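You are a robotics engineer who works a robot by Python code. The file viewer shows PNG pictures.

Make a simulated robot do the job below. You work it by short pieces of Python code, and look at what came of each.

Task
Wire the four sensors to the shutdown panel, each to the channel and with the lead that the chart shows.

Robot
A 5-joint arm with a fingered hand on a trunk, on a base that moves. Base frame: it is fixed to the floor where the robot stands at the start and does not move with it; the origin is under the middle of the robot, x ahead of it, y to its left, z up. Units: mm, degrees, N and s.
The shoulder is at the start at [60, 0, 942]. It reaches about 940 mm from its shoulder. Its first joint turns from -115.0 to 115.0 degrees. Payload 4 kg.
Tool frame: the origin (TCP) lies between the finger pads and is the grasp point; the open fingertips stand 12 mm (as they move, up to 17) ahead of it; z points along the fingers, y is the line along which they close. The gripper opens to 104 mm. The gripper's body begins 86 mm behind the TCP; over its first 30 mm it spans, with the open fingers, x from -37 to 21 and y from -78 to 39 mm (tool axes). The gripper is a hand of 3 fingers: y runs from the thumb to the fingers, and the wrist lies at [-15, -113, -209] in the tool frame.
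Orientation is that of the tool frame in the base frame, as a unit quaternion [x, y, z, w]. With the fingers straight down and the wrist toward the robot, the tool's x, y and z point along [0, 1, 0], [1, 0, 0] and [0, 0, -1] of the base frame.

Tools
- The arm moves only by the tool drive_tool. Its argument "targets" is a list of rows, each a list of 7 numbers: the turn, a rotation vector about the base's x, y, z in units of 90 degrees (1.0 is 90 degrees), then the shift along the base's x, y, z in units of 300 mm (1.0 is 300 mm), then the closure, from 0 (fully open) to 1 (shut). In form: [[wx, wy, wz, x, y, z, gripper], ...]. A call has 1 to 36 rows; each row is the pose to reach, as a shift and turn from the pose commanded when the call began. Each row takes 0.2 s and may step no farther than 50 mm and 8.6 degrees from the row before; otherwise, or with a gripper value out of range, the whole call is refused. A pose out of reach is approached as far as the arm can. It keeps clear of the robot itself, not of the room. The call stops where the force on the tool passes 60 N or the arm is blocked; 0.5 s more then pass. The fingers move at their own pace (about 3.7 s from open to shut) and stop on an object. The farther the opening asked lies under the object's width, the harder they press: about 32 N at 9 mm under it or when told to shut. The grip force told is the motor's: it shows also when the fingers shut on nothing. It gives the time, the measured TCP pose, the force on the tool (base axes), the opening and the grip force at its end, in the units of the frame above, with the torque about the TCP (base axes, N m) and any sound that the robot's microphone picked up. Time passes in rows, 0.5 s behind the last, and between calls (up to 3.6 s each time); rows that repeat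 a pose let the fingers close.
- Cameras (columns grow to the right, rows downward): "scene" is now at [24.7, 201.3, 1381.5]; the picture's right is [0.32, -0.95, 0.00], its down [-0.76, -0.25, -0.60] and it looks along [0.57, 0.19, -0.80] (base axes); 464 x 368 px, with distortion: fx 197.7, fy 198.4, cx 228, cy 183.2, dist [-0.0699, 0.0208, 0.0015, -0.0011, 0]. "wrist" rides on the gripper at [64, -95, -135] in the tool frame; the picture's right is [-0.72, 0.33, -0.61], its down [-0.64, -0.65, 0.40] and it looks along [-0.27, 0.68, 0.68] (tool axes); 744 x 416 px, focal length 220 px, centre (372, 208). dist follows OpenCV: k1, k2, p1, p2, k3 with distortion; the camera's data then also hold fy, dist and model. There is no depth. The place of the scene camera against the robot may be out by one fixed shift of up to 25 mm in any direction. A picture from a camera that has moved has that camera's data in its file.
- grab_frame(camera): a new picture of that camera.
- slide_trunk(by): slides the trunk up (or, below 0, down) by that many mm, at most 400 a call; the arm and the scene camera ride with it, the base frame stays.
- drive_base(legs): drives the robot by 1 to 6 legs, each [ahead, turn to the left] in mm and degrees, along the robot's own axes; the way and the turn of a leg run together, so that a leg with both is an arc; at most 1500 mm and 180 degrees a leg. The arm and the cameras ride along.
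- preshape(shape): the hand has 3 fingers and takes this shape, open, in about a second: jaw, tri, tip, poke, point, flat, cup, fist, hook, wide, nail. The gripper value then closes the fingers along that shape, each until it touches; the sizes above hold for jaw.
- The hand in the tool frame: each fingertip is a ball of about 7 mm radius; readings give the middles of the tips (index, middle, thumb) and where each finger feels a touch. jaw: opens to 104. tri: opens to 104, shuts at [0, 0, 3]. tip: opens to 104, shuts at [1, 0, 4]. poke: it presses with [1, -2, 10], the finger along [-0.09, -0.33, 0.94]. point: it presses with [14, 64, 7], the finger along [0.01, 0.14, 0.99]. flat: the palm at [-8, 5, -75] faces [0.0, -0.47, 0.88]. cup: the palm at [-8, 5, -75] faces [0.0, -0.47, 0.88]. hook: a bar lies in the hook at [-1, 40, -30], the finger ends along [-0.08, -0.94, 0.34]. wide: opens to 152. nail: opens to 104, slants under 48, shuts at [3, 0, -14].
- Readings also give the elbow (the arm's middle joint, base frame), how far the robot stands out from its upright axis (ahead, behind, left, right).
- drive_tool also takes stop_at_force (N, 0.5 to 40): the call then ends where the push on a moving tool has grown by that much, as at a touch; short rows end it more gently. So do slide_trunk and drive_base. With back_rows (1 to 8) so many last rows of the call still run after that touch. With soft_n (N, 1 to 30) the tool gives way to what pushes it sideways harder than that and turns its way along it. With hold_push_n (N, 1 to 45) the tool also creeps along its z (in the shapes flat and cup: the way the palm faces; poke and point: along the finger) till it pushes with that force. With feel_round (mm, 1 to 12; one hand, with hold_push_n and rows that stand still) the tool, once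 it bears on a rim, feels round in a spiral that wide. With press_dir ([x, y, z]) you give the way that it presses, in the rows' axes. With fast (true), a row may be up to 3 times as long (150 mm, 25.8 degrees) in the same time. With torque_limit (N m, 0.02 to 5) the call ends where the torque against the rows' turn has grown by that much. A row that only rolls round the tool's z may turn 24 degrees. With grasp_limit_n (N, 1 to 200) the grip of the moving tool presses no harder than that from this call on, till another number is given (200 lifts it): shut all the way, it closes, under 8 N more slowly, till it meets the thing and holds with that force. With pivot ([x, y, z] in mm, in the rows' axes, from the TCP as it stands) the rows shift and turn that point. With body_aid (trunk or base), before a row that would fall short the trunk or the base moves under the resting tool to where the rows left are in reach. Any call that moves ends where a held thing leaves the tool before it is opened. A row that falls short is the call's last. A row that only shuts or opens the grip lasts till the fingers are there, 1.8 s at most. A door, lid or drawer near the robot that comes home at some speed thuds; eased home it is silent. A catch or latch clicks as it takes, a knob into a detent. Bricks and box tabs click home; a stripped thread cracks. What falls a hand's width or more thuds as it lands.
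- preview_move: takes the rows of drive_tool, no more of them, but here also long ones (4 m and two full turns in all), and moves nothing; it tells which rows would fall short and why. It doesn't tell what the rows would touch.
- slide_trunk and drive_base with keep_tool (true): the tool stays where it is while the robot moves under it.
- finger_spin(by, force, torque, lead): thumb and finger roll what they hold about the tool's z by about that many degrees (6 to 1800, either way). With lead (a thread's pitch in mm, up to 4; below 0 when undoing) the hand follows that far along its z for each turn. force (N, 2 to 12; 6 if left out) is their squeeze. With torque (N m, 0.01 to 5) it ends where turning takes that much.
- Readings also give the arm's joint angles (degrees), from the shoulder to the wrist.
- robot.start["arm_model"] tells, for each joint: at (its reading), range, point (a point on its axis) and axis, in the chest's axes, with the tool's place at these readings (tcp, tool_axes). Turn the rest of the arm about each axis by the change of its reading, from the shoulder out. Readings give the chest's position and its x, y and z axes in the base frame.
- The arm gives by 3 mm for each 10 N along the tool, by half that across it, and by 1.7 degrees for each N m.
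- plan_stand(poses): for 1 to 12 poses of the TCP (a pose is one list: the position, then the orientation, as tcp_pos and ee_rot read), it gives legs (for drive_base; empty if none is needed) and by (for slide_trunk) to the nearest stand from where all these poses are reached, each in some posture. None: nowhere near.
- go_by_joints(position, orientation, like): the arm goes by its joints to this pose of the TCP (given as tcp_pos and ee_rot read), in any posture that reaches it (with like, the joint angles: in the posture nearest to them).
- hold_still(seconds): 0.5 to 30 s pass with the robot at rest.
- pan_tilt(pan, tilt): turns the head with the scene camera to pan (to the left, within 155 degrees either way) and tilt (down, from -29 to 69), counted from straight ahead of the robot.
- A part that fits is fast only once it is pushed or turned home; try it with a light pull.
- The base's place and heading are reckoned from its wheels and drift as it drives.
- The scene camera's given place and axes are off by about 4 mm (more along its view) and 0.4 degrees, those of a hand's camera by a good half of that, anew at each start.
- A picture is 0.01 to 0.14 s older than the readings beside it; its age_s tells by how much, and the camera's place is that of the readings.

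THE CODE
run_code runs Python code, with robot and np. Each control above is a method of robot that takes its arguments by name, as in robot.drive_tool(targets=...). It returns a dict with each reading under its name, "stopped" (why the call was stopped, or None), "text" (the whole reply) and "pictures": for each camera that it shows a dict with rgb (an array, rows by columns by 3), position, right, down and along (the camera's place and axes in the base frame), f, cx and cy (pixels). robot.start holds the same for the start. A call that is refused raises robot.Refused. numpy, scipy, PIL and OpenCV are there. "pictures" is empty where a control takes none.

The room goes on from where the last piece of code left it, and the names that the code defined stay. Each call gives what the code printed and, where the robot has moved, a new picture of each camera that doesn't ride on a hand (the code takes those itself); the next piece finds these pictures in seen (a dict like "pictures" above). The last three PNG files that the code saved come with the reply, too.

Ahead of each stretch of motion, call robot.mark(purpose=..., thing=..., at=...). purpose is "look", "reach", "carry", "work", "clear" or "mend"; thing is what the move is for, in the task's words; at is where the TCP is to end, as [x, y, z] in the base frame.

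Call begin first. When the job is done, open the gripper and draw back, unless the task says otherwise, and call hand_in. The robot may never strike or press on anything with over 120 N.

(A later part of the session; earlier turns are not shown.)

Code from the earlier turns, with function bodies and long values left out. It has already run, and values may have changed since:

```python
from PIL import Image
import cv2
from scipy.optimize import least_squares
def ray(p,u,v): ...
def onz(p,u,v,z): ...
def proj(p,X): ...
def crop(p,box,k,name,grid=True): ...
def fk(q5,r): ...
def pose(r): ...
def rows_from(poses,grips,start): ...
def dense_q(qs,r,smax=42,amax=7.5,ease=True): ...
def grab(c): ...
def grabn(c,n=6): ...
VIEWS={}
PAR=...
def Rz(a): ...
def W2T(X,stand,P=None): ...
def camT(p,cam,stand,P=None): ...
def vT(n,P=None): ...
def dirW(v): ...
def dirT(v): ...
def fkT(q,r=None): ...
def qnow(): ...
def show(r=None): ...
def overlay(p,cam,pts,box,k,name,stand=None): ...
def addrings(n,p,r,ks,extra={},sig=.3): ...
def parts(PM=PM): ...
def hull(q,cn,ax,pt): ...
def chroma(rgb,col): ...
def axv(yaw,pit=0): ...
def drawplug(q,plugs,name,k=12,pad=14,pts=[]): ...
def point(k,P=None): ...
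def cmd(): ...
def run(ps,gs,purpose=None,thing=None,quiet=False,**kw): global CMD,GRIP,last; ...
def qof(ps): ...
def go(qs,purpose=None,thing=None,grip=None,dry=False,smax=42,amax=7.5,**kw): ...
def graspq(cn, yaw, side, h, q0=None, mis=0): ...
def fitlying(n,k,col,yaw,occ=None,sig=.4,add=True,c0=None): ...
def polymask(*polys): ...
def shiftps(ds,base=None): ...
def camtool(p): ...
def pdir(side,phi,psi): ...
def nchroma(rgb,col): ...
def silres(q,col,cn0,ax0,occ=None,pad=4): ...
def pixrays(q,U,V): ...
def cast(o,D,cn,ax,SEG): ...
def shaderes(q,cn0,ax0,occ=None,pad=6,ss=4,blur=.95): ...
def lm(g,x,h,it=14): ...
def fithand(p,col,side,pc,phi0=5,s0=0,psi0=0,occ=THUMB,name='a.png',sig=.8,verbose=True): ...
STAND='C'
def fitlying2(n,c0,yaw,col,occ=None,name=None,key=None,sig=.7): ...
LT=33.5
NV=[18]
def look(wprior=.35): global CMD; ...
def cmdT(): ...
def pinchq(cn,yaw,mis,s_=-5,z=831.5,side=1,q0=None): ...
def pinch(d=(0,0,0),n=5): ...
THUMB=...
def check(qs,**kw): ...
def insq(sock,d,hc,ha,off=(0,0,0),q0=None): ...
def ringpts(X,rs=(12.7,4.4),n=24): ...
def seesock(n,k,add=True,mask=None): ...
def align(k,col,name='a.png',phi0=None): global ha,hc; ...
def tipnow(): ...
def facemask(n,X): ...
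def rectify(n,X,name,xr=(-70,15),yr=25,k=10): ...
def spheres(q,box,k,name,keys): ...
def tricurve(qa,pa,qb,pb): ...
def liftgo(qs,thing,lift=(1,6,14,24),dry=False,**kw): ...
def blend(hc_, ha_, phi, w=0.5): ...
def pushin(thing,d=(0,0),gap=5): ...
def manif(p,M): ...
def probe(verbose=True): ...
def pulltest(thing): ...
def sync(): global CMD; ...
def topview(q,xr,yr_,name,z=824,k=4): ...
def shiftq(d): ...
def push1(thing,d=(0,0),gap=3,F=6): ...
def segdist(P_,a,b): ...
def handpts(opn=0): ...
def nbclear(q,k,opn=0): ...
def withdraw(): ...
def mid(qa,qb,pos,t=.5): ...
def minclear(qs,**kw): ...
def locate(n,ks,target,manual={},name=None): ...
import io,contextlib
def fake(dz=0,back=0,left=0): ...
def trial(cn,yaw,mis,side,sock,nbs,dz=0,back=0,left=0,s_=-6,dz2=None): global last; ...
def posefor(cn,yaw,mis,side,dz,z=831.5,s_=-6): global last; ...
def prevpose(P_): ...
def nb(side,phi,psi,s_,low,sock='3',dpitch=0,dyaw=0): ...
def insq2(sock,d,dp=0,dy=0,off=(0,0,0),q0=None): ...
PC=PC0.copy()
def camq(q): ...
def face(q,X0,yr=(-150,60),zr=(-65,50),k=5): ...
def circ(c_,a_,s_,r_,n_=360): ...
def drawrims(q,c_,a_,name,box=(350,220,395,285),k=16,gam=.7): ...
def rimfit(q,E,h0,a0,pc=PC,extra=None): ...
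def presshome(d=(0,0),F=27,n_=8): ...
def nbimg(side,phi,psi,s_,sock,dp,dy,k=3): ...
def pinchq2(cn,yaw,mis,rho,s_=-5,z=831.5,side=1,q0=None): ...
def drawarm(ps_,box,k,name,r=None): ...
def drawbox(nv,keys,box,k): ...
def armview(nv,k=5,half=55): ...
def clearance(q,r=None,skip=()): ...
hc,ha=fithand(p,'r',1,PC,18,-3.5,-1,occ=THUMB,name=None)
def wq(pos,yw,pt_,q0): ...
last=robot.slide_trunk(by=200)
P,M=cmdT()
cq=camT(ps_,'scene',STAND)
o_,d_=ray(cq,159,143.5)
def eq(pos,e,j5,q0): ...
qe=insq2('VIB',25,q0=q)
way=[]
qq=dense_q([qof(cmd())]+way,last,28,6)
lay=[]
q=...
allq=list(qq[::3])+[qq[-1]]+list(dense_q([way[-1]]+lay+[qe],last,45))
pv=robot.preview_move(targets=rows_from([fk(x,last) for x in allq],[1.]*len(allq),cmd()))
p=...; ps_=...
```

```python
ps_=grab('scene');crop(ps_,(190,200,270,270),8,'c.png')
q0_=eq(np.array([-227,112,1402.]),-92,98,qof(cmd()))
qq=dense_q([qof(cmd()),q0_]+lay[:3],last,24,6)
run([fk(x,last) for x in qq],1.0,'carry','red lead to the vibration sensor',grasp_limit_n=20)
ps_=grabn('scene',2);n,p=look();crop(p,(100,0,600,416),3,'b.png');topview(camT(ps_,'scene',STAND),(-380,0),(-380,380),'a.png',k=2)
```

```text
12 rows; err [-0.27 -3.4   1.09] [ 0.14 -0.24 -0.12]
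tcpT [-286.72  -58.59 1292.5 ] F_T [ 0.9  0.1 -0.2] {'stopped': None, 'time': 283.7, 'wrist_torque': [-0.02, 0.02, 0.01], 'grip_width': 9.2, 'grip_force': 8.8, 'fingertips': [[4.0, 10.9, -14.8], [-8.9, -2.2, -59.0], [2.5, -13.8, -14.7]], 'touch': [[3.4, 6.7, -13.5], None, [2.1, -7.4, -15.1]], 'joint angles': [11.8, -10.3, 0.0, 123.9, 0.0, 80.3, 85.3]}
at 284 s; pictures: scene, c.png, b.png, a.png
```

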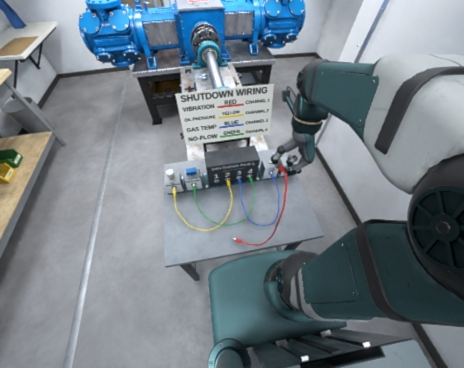

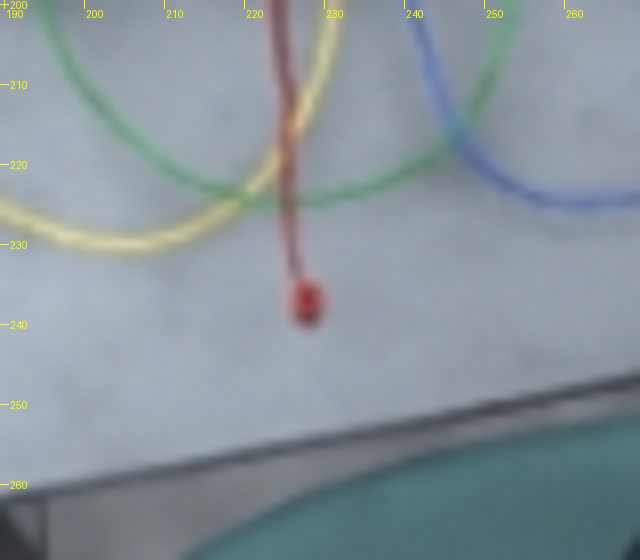

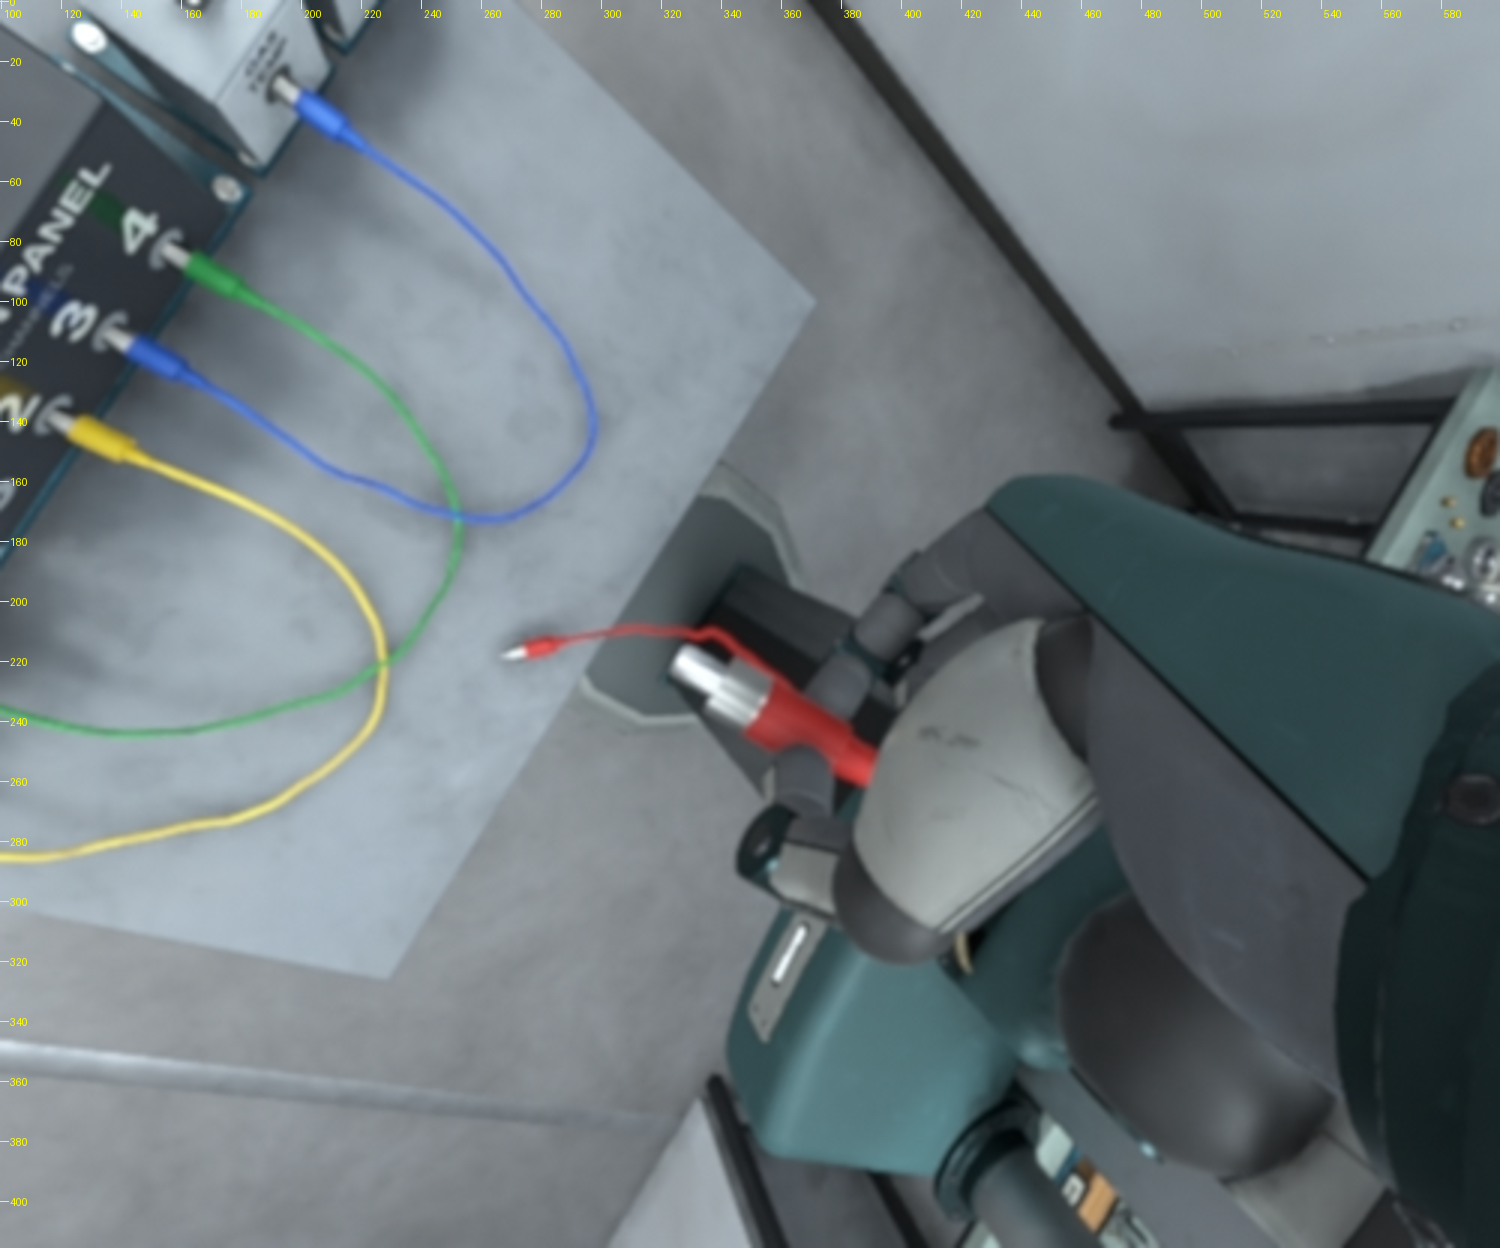

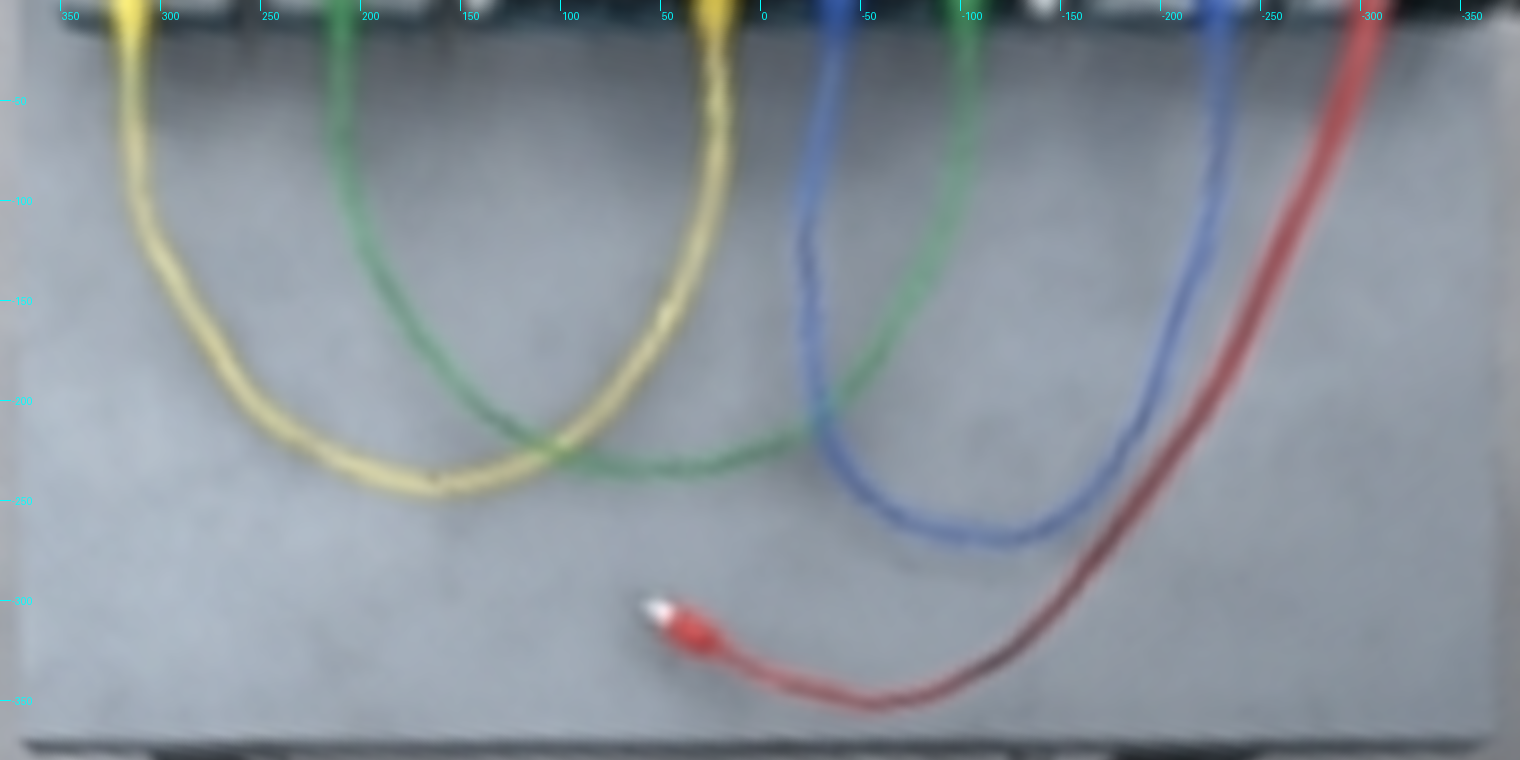

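```python
h_,a_=fithand(p,'r',1,PC,10,-3.5,-1,occ=THUMB,name='c.png')
ha=pdir(1,10,-1);hc=PC+3.7*ha
q=qof(cmd());lay2=[]
for pos,e,j5 in(([-272,-155,1228],-94,70),([-238,-250,1135],-86,58),([-168,-312,1038],-82,58),([-105,-314,945],-81,63)):
    q=eq(np.array(pos,float),e,j5,q);lay2.append(q)
qe=insq2('VIB',26,q0=q);print(qe,clearance(insq2('VIB',-13,q0=q)))
if minclear(lay2+[qe],smax=34)>15:
    go(lay2+[qe],'carry','red lead to the vibration sensor',smax=34,grasp_limit_n=200)
    X=align('VIB','r');n='W%d'%(NV[0]-1);crop(VIEWS[n]['p'],(0,0,744,416),2,'b.png')
    ps_=grabn('scene',3);topview(camT(ps_,'scene',STAND),(-380,0),(-380,380),'c.png',k=2)
```

```text
in hand: centre [  7.57  -2.28 -13.67] phi,psi [10.05 -1.97] sd [0.1  0.18 0.24 0.31 0.24] pinch at s -4.5 tip [41.02 -3.45 -7.74] cost 1901
[30.55 66.02 85.31 19.93 63.94] [(16.4, 'sVIB', 'ipip'), (33.7, 'sGT', 'tip_'), (42.1, 'table', 'idip')]
rows 19 min clearance (42.3, 'table', 'idip') q range [ 14.16 -10.08  85.31  19.15  58.  ] [ 37.84  66.02 130.61  77.11  83.18]
19 rows; err [-0.21  1.15 -0.92] [ 0.19  0.12 -0.01]
tcpT [ -64.34 -298.16  867.1 ] F_T [-0.41  0.01  0.4 ] {'stopped': None, 'time': 288.3, 'wrist_torque': [0.0, -0.02, 0.0], 'grip_width': 8.6, 'grip_force': 14.9, 'fingertips': [[3.4, 10.1, -13.9], [-8.9, -2.2, -59.0], [2.6, -13.4, -14.7]], 'touch': [[2.9, 6.8, -14.1], None, [3.6, -8.6, -15.3]], 'joint angles': [30.4, 65.9, 0.0, 85.4, 0.0, 20.0, 64.0]}
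in hand: centre [  7.36  -0.4  -12.39] phi,psi [10.56 -1.69] sd [0.12 0.19 0.25 0.42 0.32] pinch at s -4.5 tip [40.77 -1.4  -6.16] cost 678
socket VIB seen at [  -1.87 -304.24  879.93] model [  -0.31 -306.21  880.01] rms 3.6
tip [ -25.4  -305.31  878.97] tip-socket [-23.53  -1.07  -0.96] axis deg [57.29  0.88 -0.17]
at 288 s; pictures: scene, a.png, b.png, c.png
```

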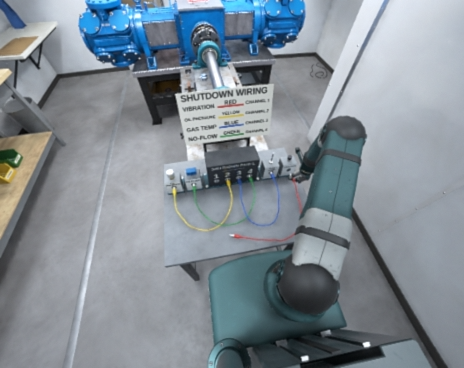

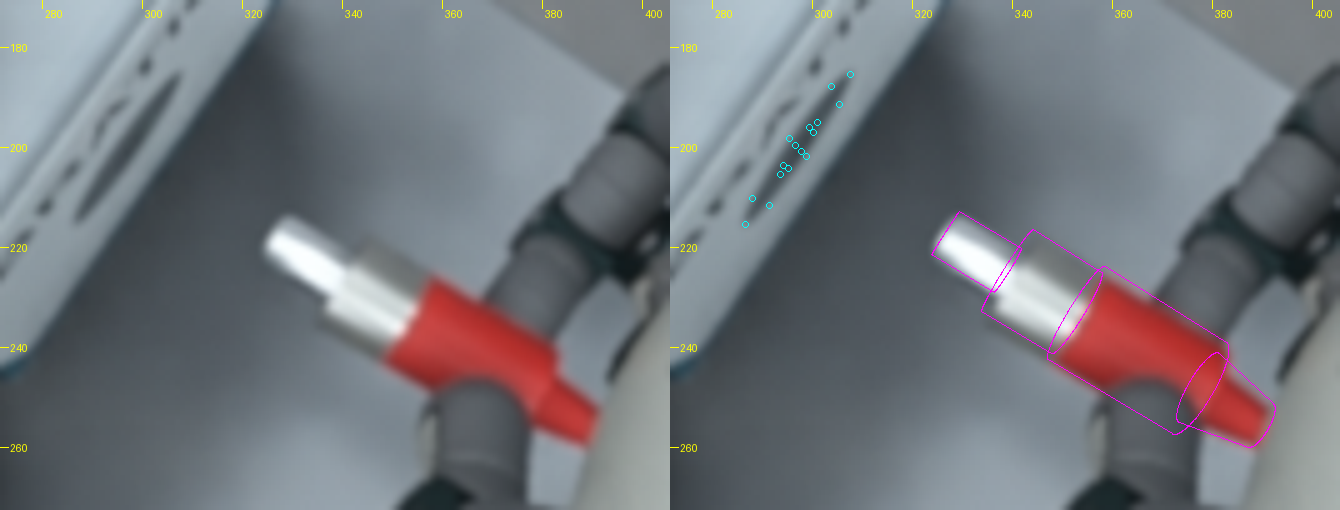

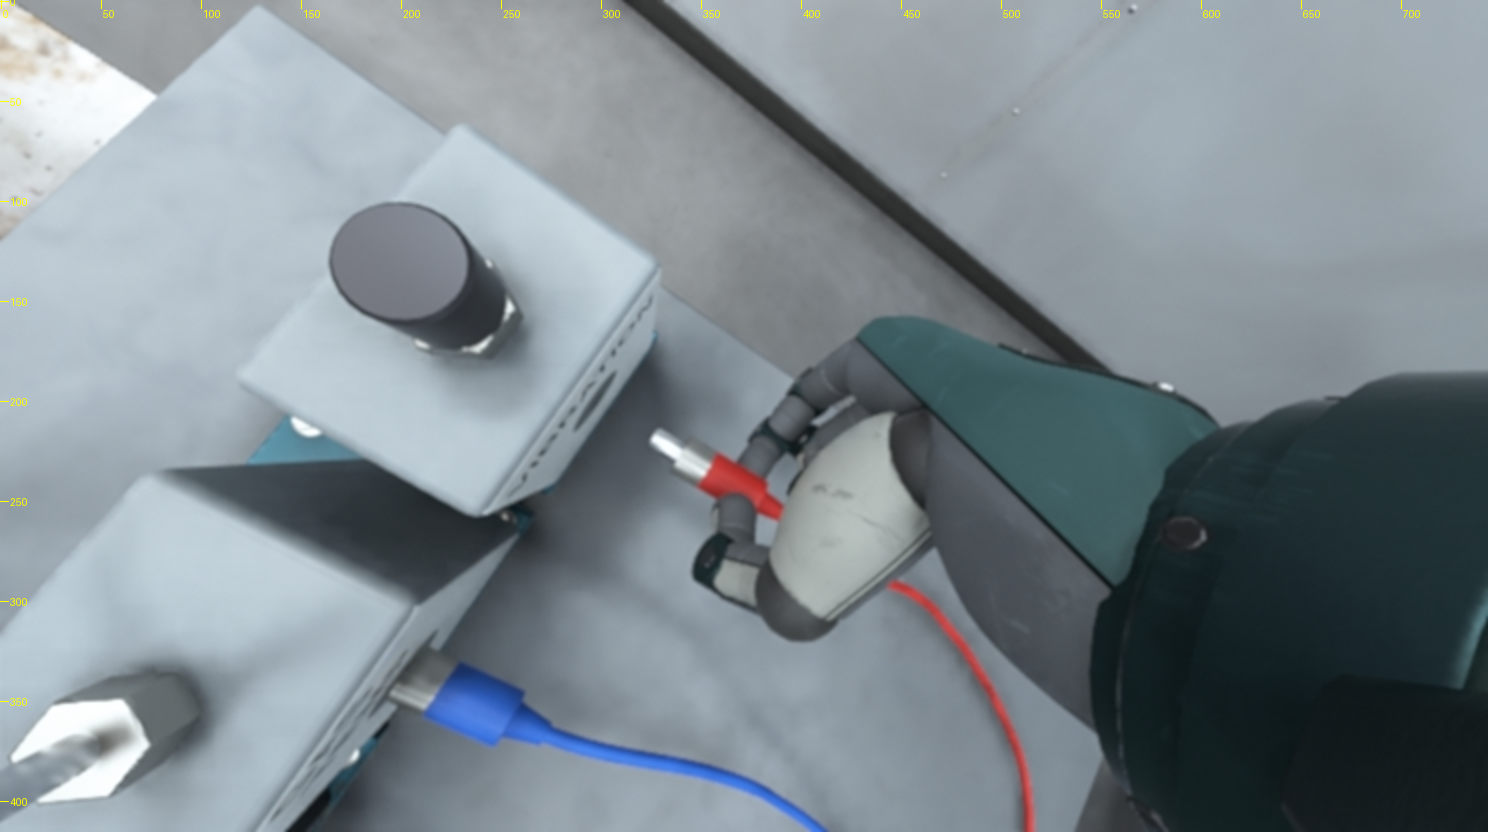

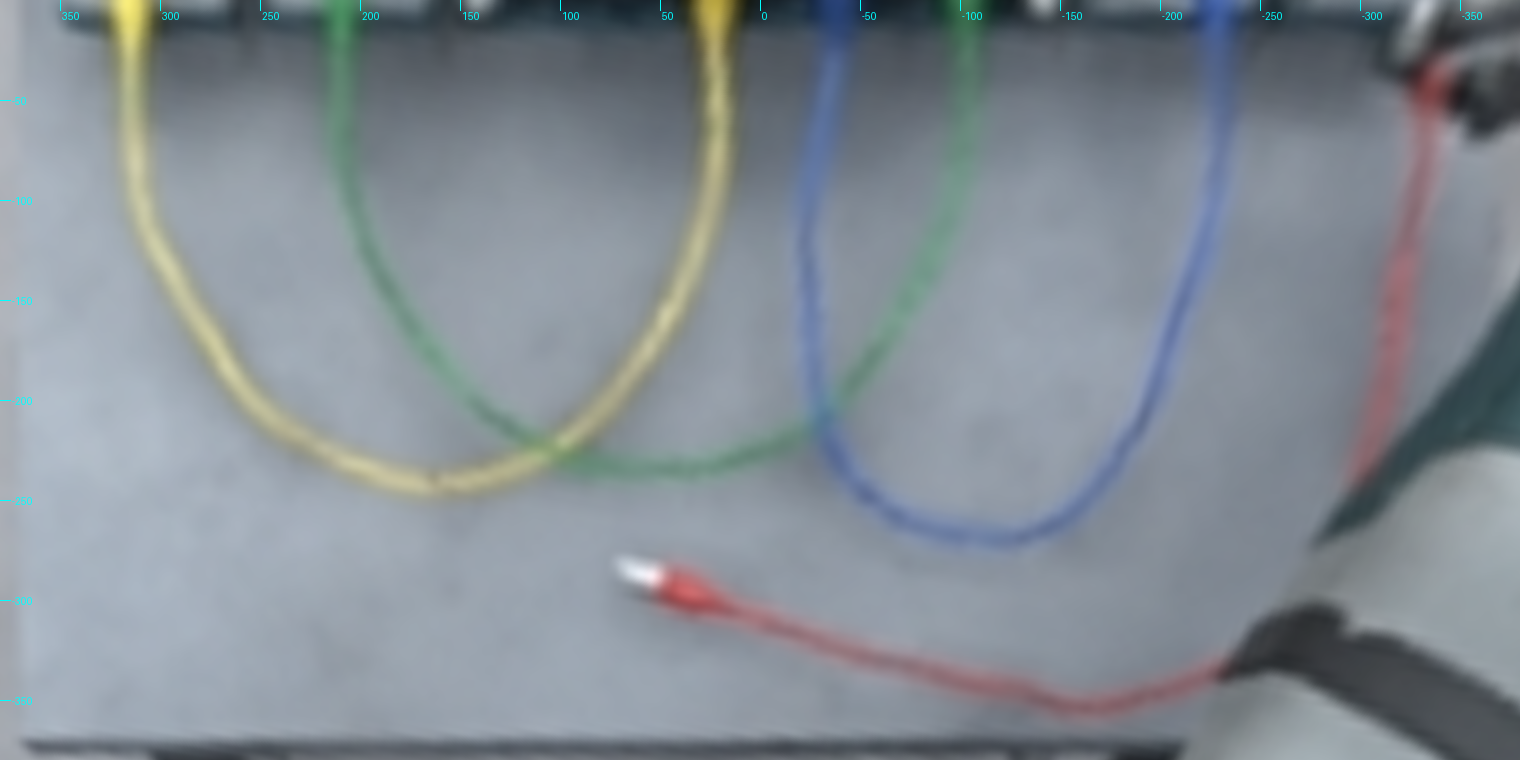

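```python
p=grabn('wrist',12);hc,ha=fithand(p,'r',1,np.array([3,-1.2,-14.]),10.5,-4.5,-1.7,occ=THUMB,name=None)
P,M=cmdT();e=P+M@(hc+LT*ha)-np.r_[X[:2],880.5];print(e)
sync();P,M=cmdT();Xc=P+M@(hc+LT*ha)-e;Xc[2]=.5*Xc[2]+.5*880.8;print(Xc);off=Xc-point('VIB')
go([insq2('VIB',11,0,0,off,q0=qe),insq2('VIB',3.5,0,0,off,q0=qe)],'carry','red lead to the vibration sensor',smax=10,amax=3,grasp_limit_n=200)
hc0,ha0=hc.copy(),ha.copy()
X=align('VIB','r');P,M=cmdT();print('with old fit',P+M@(hc0+LT*ha0),P+M@(hc0+LT*ha0)-X)
ps_=grabn('scene',16);cq=camT(ps_,'scene',STAND);drawplug(cq,[(P+M@hc,M@ha)],'b.png',k=24,pad=8,pts=ringpts(X,n=8))
```

```text
in hand: centre [  7.44  -0.63 -12.54] phi,psi [10.44 -1.8 ] sd [0.14 0.19 0.25 0.44 0.34] pinch at s -4.6 tip [40.86 -1.7  -6.38] cost 701
[-23.48  -0.95  -1.18]
edges [-2.59375, 3.09375] centre 0.25 cmd-measured (T) [array([0.14, 0.25, 1.05]), array([0.46, 0.43, 0.91]), array([ 1.02, -0.09,  0.96])]
[  -1.62 -303.44  880.83]
4 rows; err [0.96 0.91 0.56] [-0.01 -0.07  0.2 ]
tcpT [ -42.72 -295.42  869.7 ] F_T [-0.17 -0.14 -0.3 ] {'stopped': None, 'time': 289.5, 'wrist_torque': [0.0, -0.02, 0.02], 'grip_width': 8.7, 'grip_force': 13.9, 'fingertips': [[3.4, 10.1, -13.9], [-8.8, -3.1, -59.2], [2.6, -13.4, -14.7]], 'touch': [[2.8, 6.4, -13.6], None, [3.4, -7.8, -14.5]], 'joint angles': [29.1, 67.4, 0.0, 81.2, 0.0, 22.8, 66.2]}
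in hand: centre [  7.11  -0.83 -11.85] phi,psi [11.69 -2.14] sd [0.17 0.21 0.27 0.57 0.39] pinch at s -4.4 tip [40.38 -2.1  -4.96] cost 776
socket VIB seen at [  -0.32 -300.56  879.98] model [  -0.31 -306.21  880.01] rms 2.2
tip [  -4.71 -301.48  880.3 ] tip-socket [-4.39 -0.92  0.32] axis deg [57.28  1.08 -0.81]
with old fit [  -4.51 -302.62  881.3 ] [-4.19 -2.07  1.32]
at 289 s; pictures: scene, a.png, b.png
```

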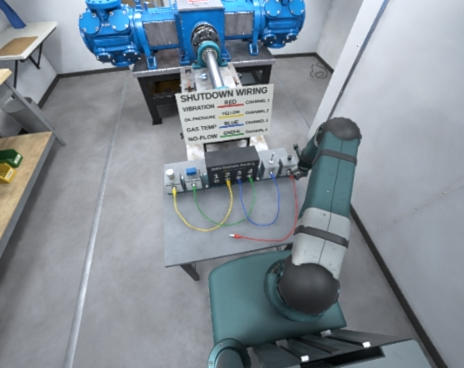

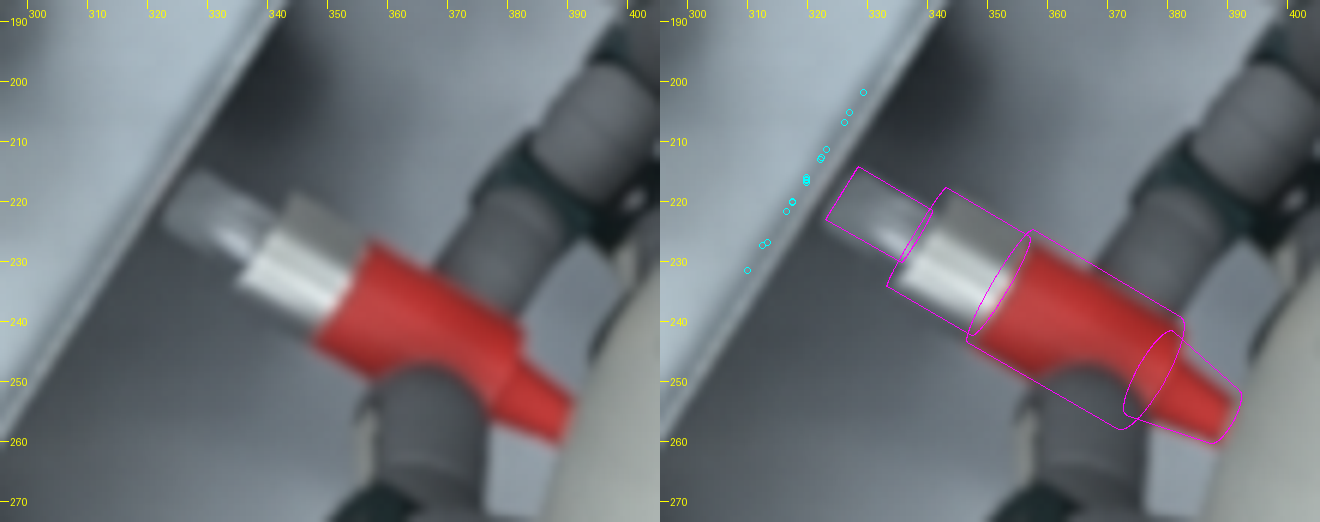

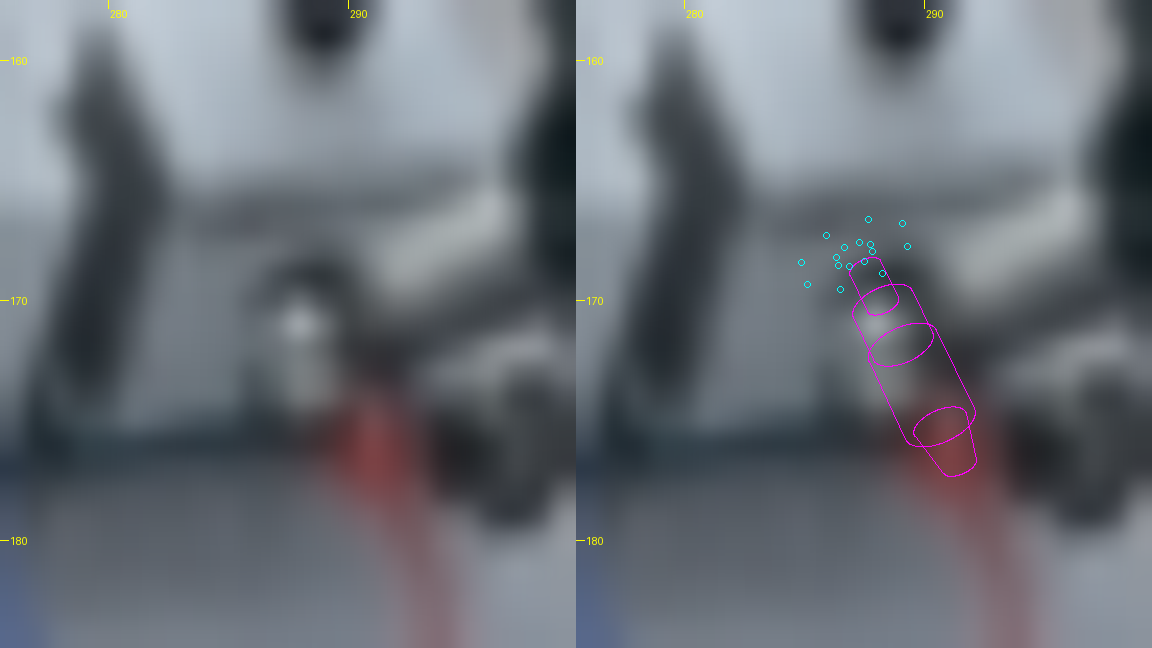

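```python
n='W%d'%(NV[0]-1);n0='W%d'%(NV[0]-2);VIEWS[n]['obs'].pop('VIB',None)
X0=seesock(n0,'VIB',add=False)
def plane(cq,z,xr,yr_,k=4):
    xs=np.arange(xr[1],xr[0],-1/k);ys=np.arange(yr_[1],yr_[0],-1/k);YY,XX=np.meshgrid(ys,xs)
    uv=proj(cq,np.stack([XX.ravel(),YY.ravel(),0*XX.ravel()+z],1)).reshape(XX.shape+(2,)).astype(np.float32)
    return cv2.remap(cq['rgb'],uv[...,0],uv[...,1],cv2.INTER_CUBIC),xs,ys
def knob(nv):
    im,xs,ys=plane(vT(nv),950,(10,60),(-330,-280));im=im.astype(float)
    m=(im[...,2]-im[...,1]>3)&(im.mean(2)>75)&(im.mean(2)<165);m=cv2.morphologyEx(m.astype(np.uint8),cv2.MORPH_OPEN,np.ones((7,7),np.uint8))>0
    i,j=np.nonzero(m);return np.array([xs[i].mean(),ys[j].mean(),np.sqrt(m.sum()/np.pi)/4])
def edges(nv):
    im,xs,ys=plane(vT(nv),919,(8,20),(-355,-255));g=im.astype(float).mean((0,2));d=np.gradient(cv2.GaussianBlur(g[None],(0,0),2)[0]);return ys[d[:120].argmax()],ys[-120:][d[-120:].argmin()]
print(knob(n0),knob(n),edges(n0),edges(n))
topview(vT(n0),(-60,80),(-370,-230),'a.png',z=920,k=5);topview(vT(n),(-60,80),(-370,-230),'b.png',z=920,k=5)
```

```text
socket VIB seen at [  -1.87 -304.24  879.93] model [  -0.31 -306.21  880.01] rms 3.6
[  28.9  -304.21   12.4 ] [  25.93 -302.77   13.72] (np.float64(-263.0), np.float64(-344.5)) (np.float64(-262.25), np.float64(-344.5))
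at 289 s; pictures: a.png, b.png
```

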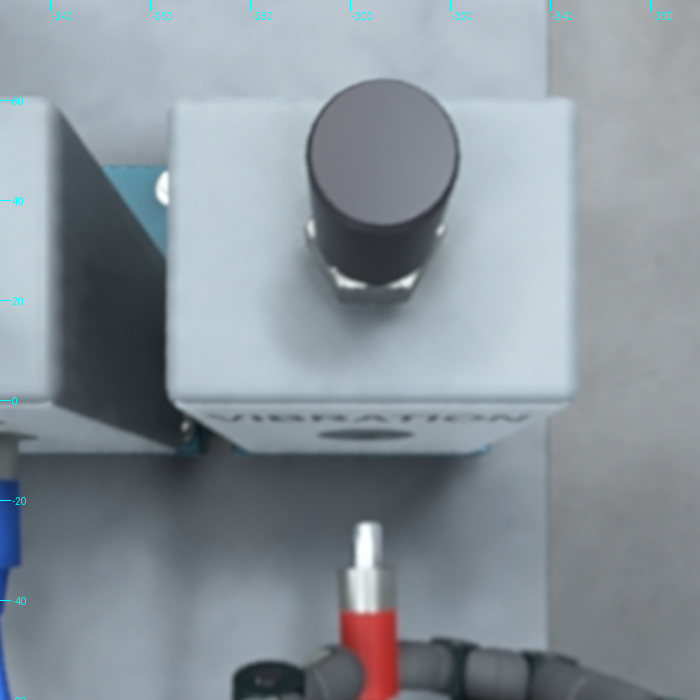

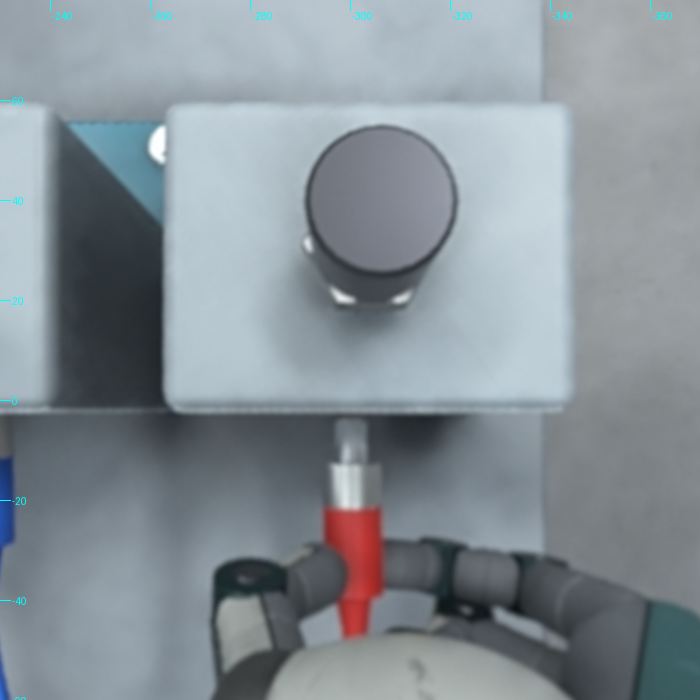

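```python
X=np.array([-2.2,-303.5,880.3])
ps=[fk(shiftq([x,-2.0,-.2]),last) for x in(0,1.,2.5,4,5.5,7,8.5,10,11.5)]
run(ps,1.0,'work','red lead into the vibration sensor',stop_at_force=5,grasp_limit_n=200)
print(tipnow()-X)
n,p=look();topview(vT(n),(-60,80),(-370,-230),'b.png',z=920,k=6)
```

```text
9 rows; err [-7.93 -0.81  1.22] [-0.11 -0.1   0.05]
tcpT [ -39.5 -298.4  870.6] F_T [-2.3  -0.71  1.  ] {'stopped': "stopped in row 7: the force on the tool changed by as much as was asked; the commanded pose now lies on the row's line, as far along as the tool got", 'time': 291.5, 'wrist_torque': [-0.03, 0.03, 0.02], 'grip_width': 9.0, 'grip_force': 25.9, 'fingertips': [[3.4, 10.1, -13.9], [-8.6, -2.8, -59.5], [2.6, -13.4, -14.7]], 'touch': [[2.8, 5.8, -13.8], None, [2.5, -7.4, -14.5]], 'joint angles': [29.2, 67.8, 0.0, 80.1, 0.0, 23.5, 66.2], 'stopped in row 7': "the force on the tool changed by as much as was asked; the commanded pose now lies on the row's line, as far along as the tool got"}
[ 1.05 -0.73  1.1 ]
at 291 s; pictures: scene, b.png
```

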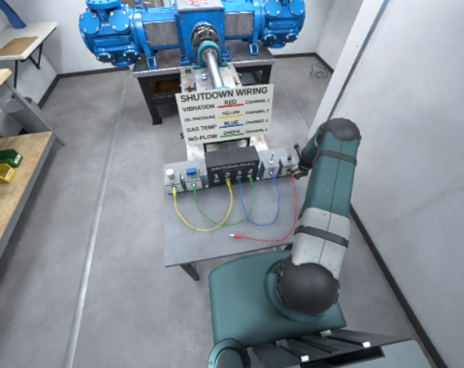

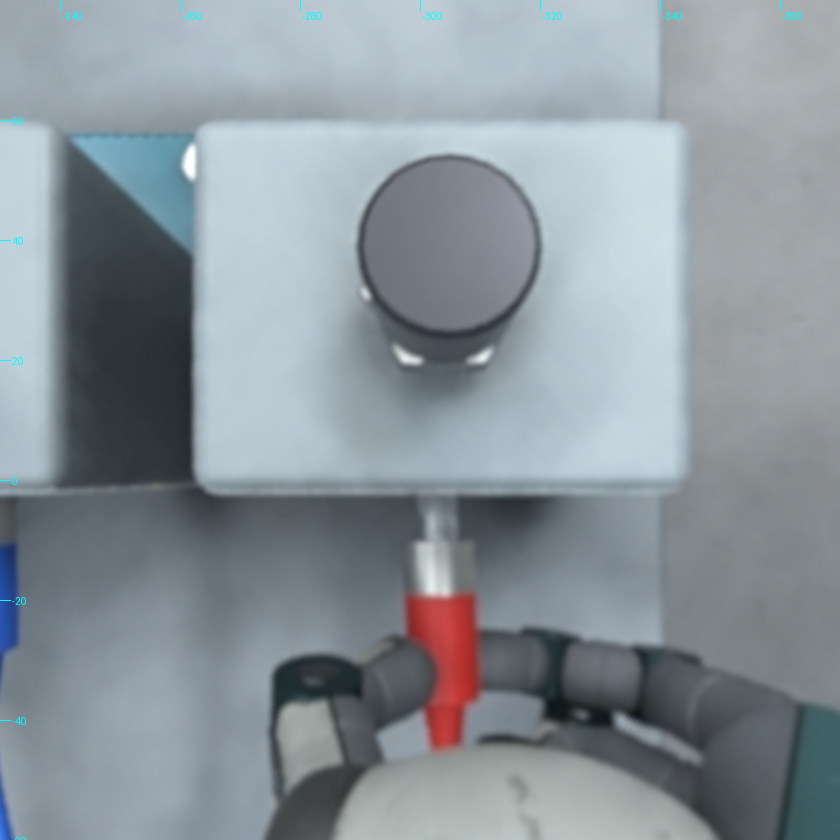

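```python
def fitplugged(nv,k,col,z,name=None):
    q=vT(nv);X_=point(k);x=np.array([X_[0]-24.5,X_[1]+2,0.])
    for _ in range(3):
        f2=shaderes(q,np.r_[x[:2],z],axv(x[2]),None);x,sd,c_=lm(lambda x:f2(np.r_[x[:2],z],axv(x[2])),x,[.3,.3,1.])
    if name:drawplug(q,[(np.r_[x[:2],z],axv(x[2]))],name)
    return np.r_[x[:2],z]+23*axv(x[2]),x[2],round(c_)
for z in(878,880,882):
    print(z,'GT',fitplugged(n0,'GT','b',z,'a.png' if z==880 else None),'VIB',onz(vT(n0),*proj(vT(n0),X0)[0],z))
def edges2(nv,yc,z=919):
    im,xs,ys=plane(vT(nv),z,(48,56),(yc-50,yc+50));g=im.astype(float).mean((0,2));return im
print('cam',vT(n0)['position'],vT(n)['position'])
for nv in('W22','W23','W24','W25','W26','W29','W33','W34','W35','W38'):
    v=VIEWS[nv];Pw,Mw=v['pose'];P_=W2T(Pw,STAND);M_=Rz(PAR['S_C'][2]).T@Mw
    with contextlib.redirect_stdout(io.StringIO()):h_,a_=fithand(v['p'],'y' if int(nv[1:])<30 else 'g',1,PC,22,-4,0,occ=THUMB,name=None)
    print(nv,'pinch',P_+M_@PC,'tip',P_+M_@(h_+LT*a_),np.round(dirT(v['r']['ft_force']),1))
P,M=cmdT();print('now pinch',P+M@PC,'tip',P+M@(hc0+LT*ha0))
p=grabn('wrist',12);h_,a_=fithand(p,'r',1,np.array([3,-1.2,-14.]),10.5,-4.5,-1.7,occ=THUMB,name='b.png');print(P+M@(h_+LT*a_))
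```

```text
878 GT (array([  -1.96, -201.82,  878.  ]), np.float64(1.5121221328225505), 1583) VIB [  -1.62 -304.3   878.  ]
880 GT (array([  -2.05, -203.12,  880.  ]), np.float64(1.3957021893288546), 1538) VIB [  -1.88 -304.24  880.  ]
882 GT (array([  -2.16, -204.33,  882.  ]), np.float64(1.5133716480011983), 1504) VIB [  -2.14 -304.17  882.  ]
cam [ -22.67 -299.02 1041.97] [   1.21 -300.11 1045.56]
W22 pinch [-63.12 303.85 879.6 ] tip [-24.55 305.41 880.33] [ 0.6 -0.2  0.1]
W23 pinch [-44.05 308.52 880.66] tip [ -5.53 309.08 880.63] [ 0.9  1.  -0.8]
W24 pinch [-42.37 305.8  879.56] tip [ -4.19 307.04 878.36] [-0.3 -0.1 -0.3]
W25 pinch [-39.94 305.34 880.57] tip [ -1.91 305.5  881.22] [-3.9 -1.7  0. ]
W26 pinch [-33.04 304.6  880.08] tip [  4.92 305.92 884.07] [-4.1  1.1 -0.2]
W29 pinch [-28.99 307.97 880.82] tip [  8.94 306.07 884.41] [ 4.  -1.5 -1.8]
W33 pinch [-62.23 209.71 878.35] tip [-24.02 209.66 880.53] [-0.2 -0.5 -0.4]
W34 pinch [-43.93 207.09 881.16] tip [ -6.73 207.6  876.6 ] [ 0.3  0.5 -0.7]
W35 pinch [-32.1  204.96 881.67] tip [  5.82 205.52 888.95] [-11.2   3.9   1.1]
W38 pinch [-29.05 208.21 881.25] tip [  9.68 206.75 885.8 ] [ 3.8 -0.1 -0.5]
now pinch [ -39.21 -305.54  883.04] tip [  -1.18 -305.57  882.88]
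in hand: centre [  7.14  -1.3  -12.93] phi,psi [10.47 -3.78] sd [0.16 0.21 0.27 0.5  0.37] pinch at s -4.3 tip [40.51 -3.54 -6.76] cost 961
[  -1.54 -304.2   884.15]
at 291 s; pictures: a.png, b.png
```

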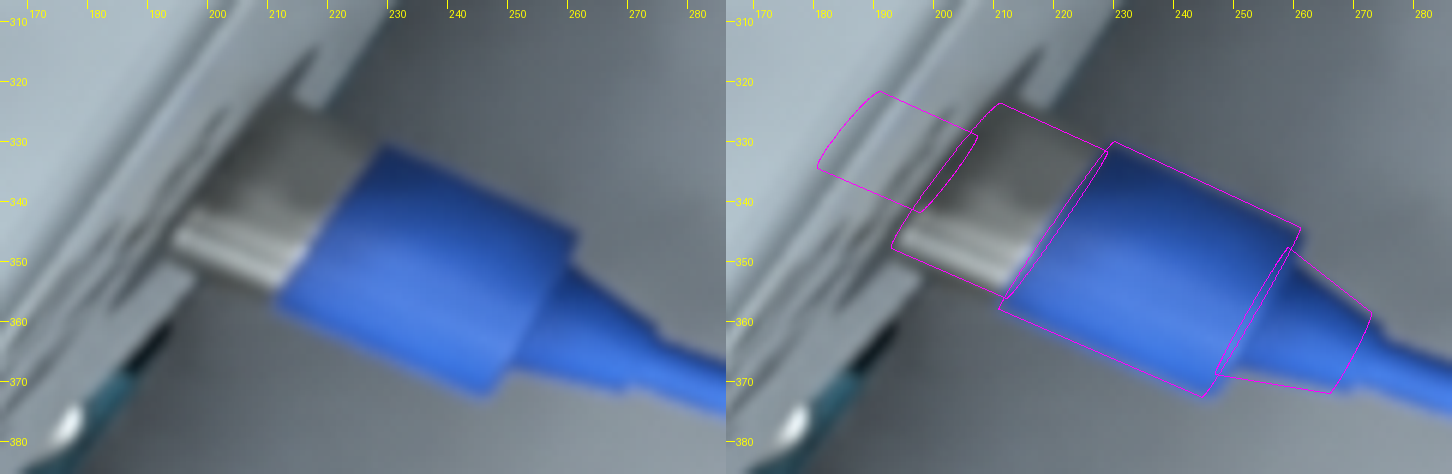

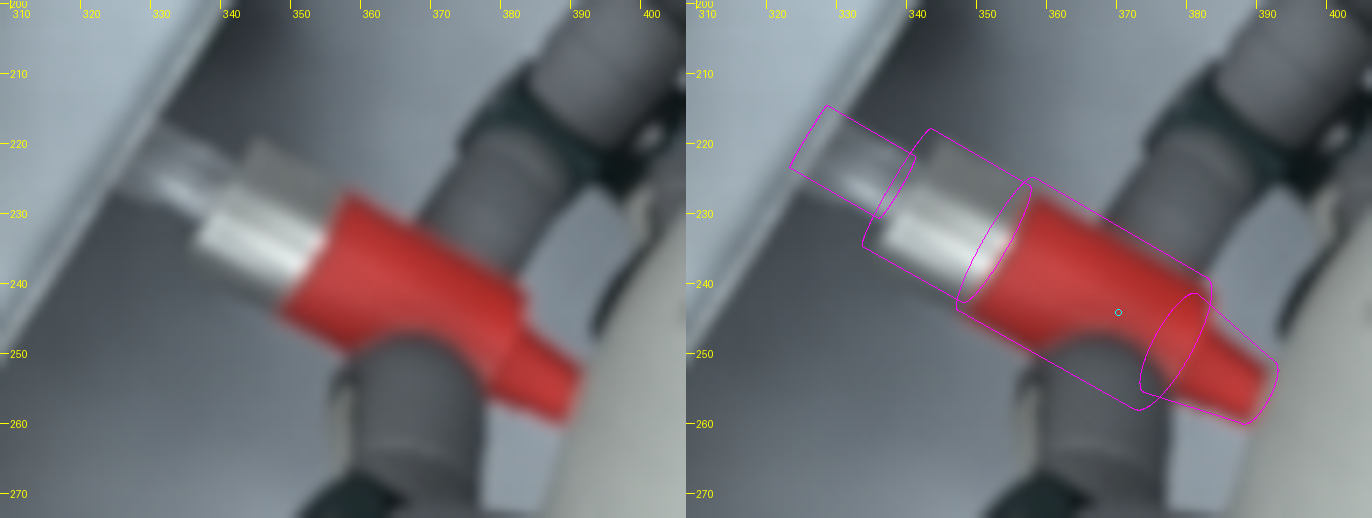

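```python
hc,ha=hc0.copy(),ha0.copy();X=np.array([-1.8,-303.5,880.8])
sync()
ps=[fk(shiftq(d_),last) for d_ in [[-2,0,0],[-2,1.,-2.2],[-1,1.,-2.2]]+[[x,1.,-2.2] for x in(.5,2,3.5,5,6.5,8,9.5)]]
run(ps,1.0,'work','red lead into the vibration sensor',stop_at_force=6,grasp_limit_n=200)
print(tipnow()-X)
n,p=look();topview(vT(n),(-60,80),(-370,-230),'b.png',z=920,k=6)
```

```text
edges [-2.84375, 2.90625] centre 0.03125 cmd-measured (T) [array([ 0.21,  0.09, -1.65]), array([ 0.27,  0.39, -1.96]), array([ 0.94, -0.45, -1.55])]
10 rows; err [-10.55   0.17   1.5 ] [-0.02  0.1  -0.11]
tcpT [ -40.08 -297.19  868.2 ] F_T [-3.54  0.24  0.1 ] {'stopped': "stopped in row 7: the force on the tool changed by as much as was asked; the commanded pose now lies on the row's line, as far along as the tool got", 'time': 293.4, 'wrist_torque': [-0.05, 0.0, -0.06], 'grip_width': 9.0, 'grip_force': 28.8, 'fingertips': [[3.4, 10.1, -13.9], [-8.8, -2.2, -59.8], [3.3, -13.7, -15.7]], 'touch': [[3.1, 6.5, -14.1], None, [3.1, -7.7, -14.3]], 'joint angles': [29.0, 68.1, 0.0, 80.0, 0.0, 23.3, 66.3], 'stopped in row 7': "the force on the tool changed by as much as was asked; the commanded pose now lies on the row's line, as far along as the tool got"}
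[ 0.28 -0.77 -0.89]
at 293 s; pictures: scene, b.png
```

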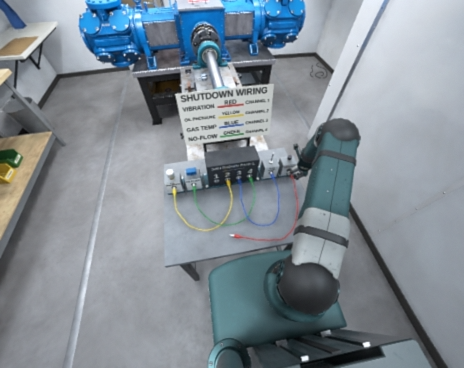

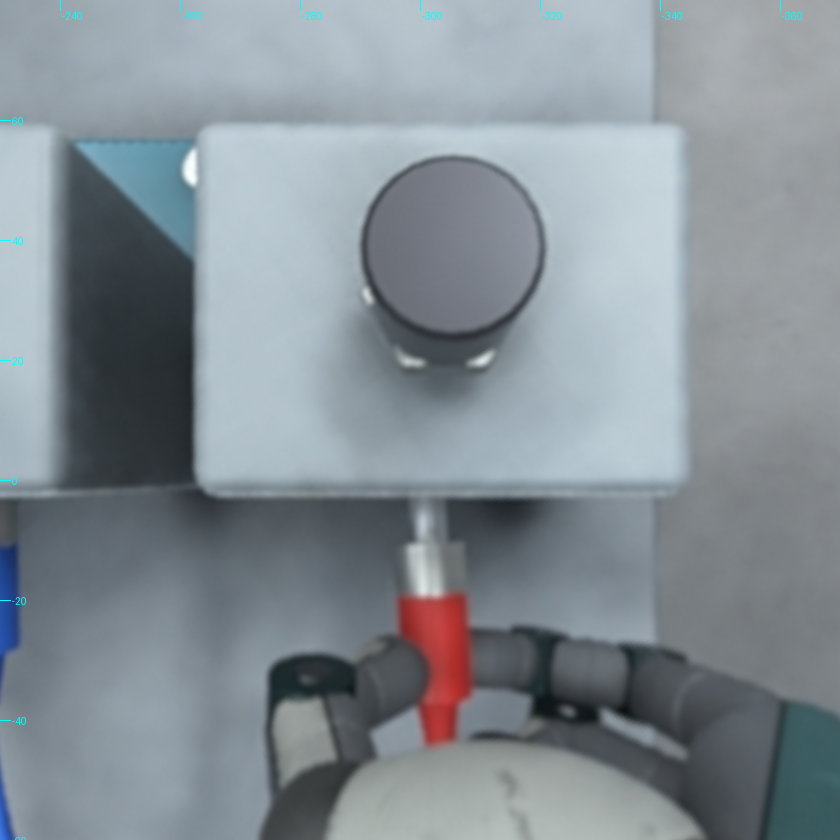

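```python
pn=grabn('wrist',24);VIEWS[n]['p']['rgb']=pn['rgb']
def strip(nv,z=881,k=16):
    v=VIEWS[nv];Pw,Mw=v['pose'];P_=W2T(Pw,STAND);M_=Rz(PAR['S_C'][2]).T@Mw;c_=P_+M_@PC;cq=vT(nv)
    xs=np.arange(c_[0]-22,c_[0]+44,1/k);ys=np.arange(c_[1]+13,c_[1]-11,-1/k);XX,YY=np.meshgrid(xs,ys)
    uv=proj(cq,np.stack([XX.ravel(),YY.ravel(),0*XX.ravel()+c_[2]],1)).reshape(XX.shape+(2,)).astype(np.float32)
    im=cv2.remap(cq['rgb'],uv[...,0],uv[...,1],cv2.INTER_CUBIC);f=im.astype(float);red=f[...,0]-.5*(f[...,1]+f[...,2])
    out=[]
    for dy in range(-7,10,2):
        i=np.abs(ys-c_[1]-dy).argmin();j0,j1=int((22+11)*k),int((22+20)*k);r_=red[i-6:i+7,j0:j1].mean(0);lv=.5*(r_[:10].mean()+r_[-10:].mean());out.append(round(xs[j0+np.argmax(r_<lv)]-c_[0],2))
    print(nv,'cam-pinch',cq['position']-c_,'front rim',out);return Image.fromarray(im)
ims=[strip(x) for x in(n0,n,'W22','W33')]
o=Image.new('RGB',(ims[0].width,ims[0].height*4))
for i,im in enumerate(ims):o.paste(im,(0,i*im.height))
o.save('a.png')
```

```text
W91 cam-pinch [ 40.71   6.67 162.41] front rim [np.float64(15.12), np.float64(15.0), np.float64(14.75), np.float64(14.38), np.float64(14.25), np.float64(14.31), np.float64(14.56), np.float64(14.81), np.float64(15.25)]
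W94 cam-pinch [ 40.65   5.06 162.48] front rim [np.float64(14.0), np.float64(14.25), np.float64(14.06), np.float64(13.56), np.float64(13.38), np.float64(13.44), np.float64(13.5), np.float64(13.69), np.float64(14.0)]
W22 cam-pinch [ 10.44 -43.85 161.39] front rim [np.float64(16.75), np.float64(16.75), np.float64(16.75), np.float64(16.44), np.float64(16.19), np.float64(16.06), np.float64(16.06), np.float64(16.19), np.float64(16.38)]
W33 cam-pinch [  6.67 -35.51 163.62] front rim [np.float64(11.0), np.float64(11.0), np.float64(11.0), np.float64(11.0), np.float64(11.0), np.float64(11.0), np.float64(11.0), np.float64(11.0), np.float64(11.0)]
at 293 s; pictures: a.png
```

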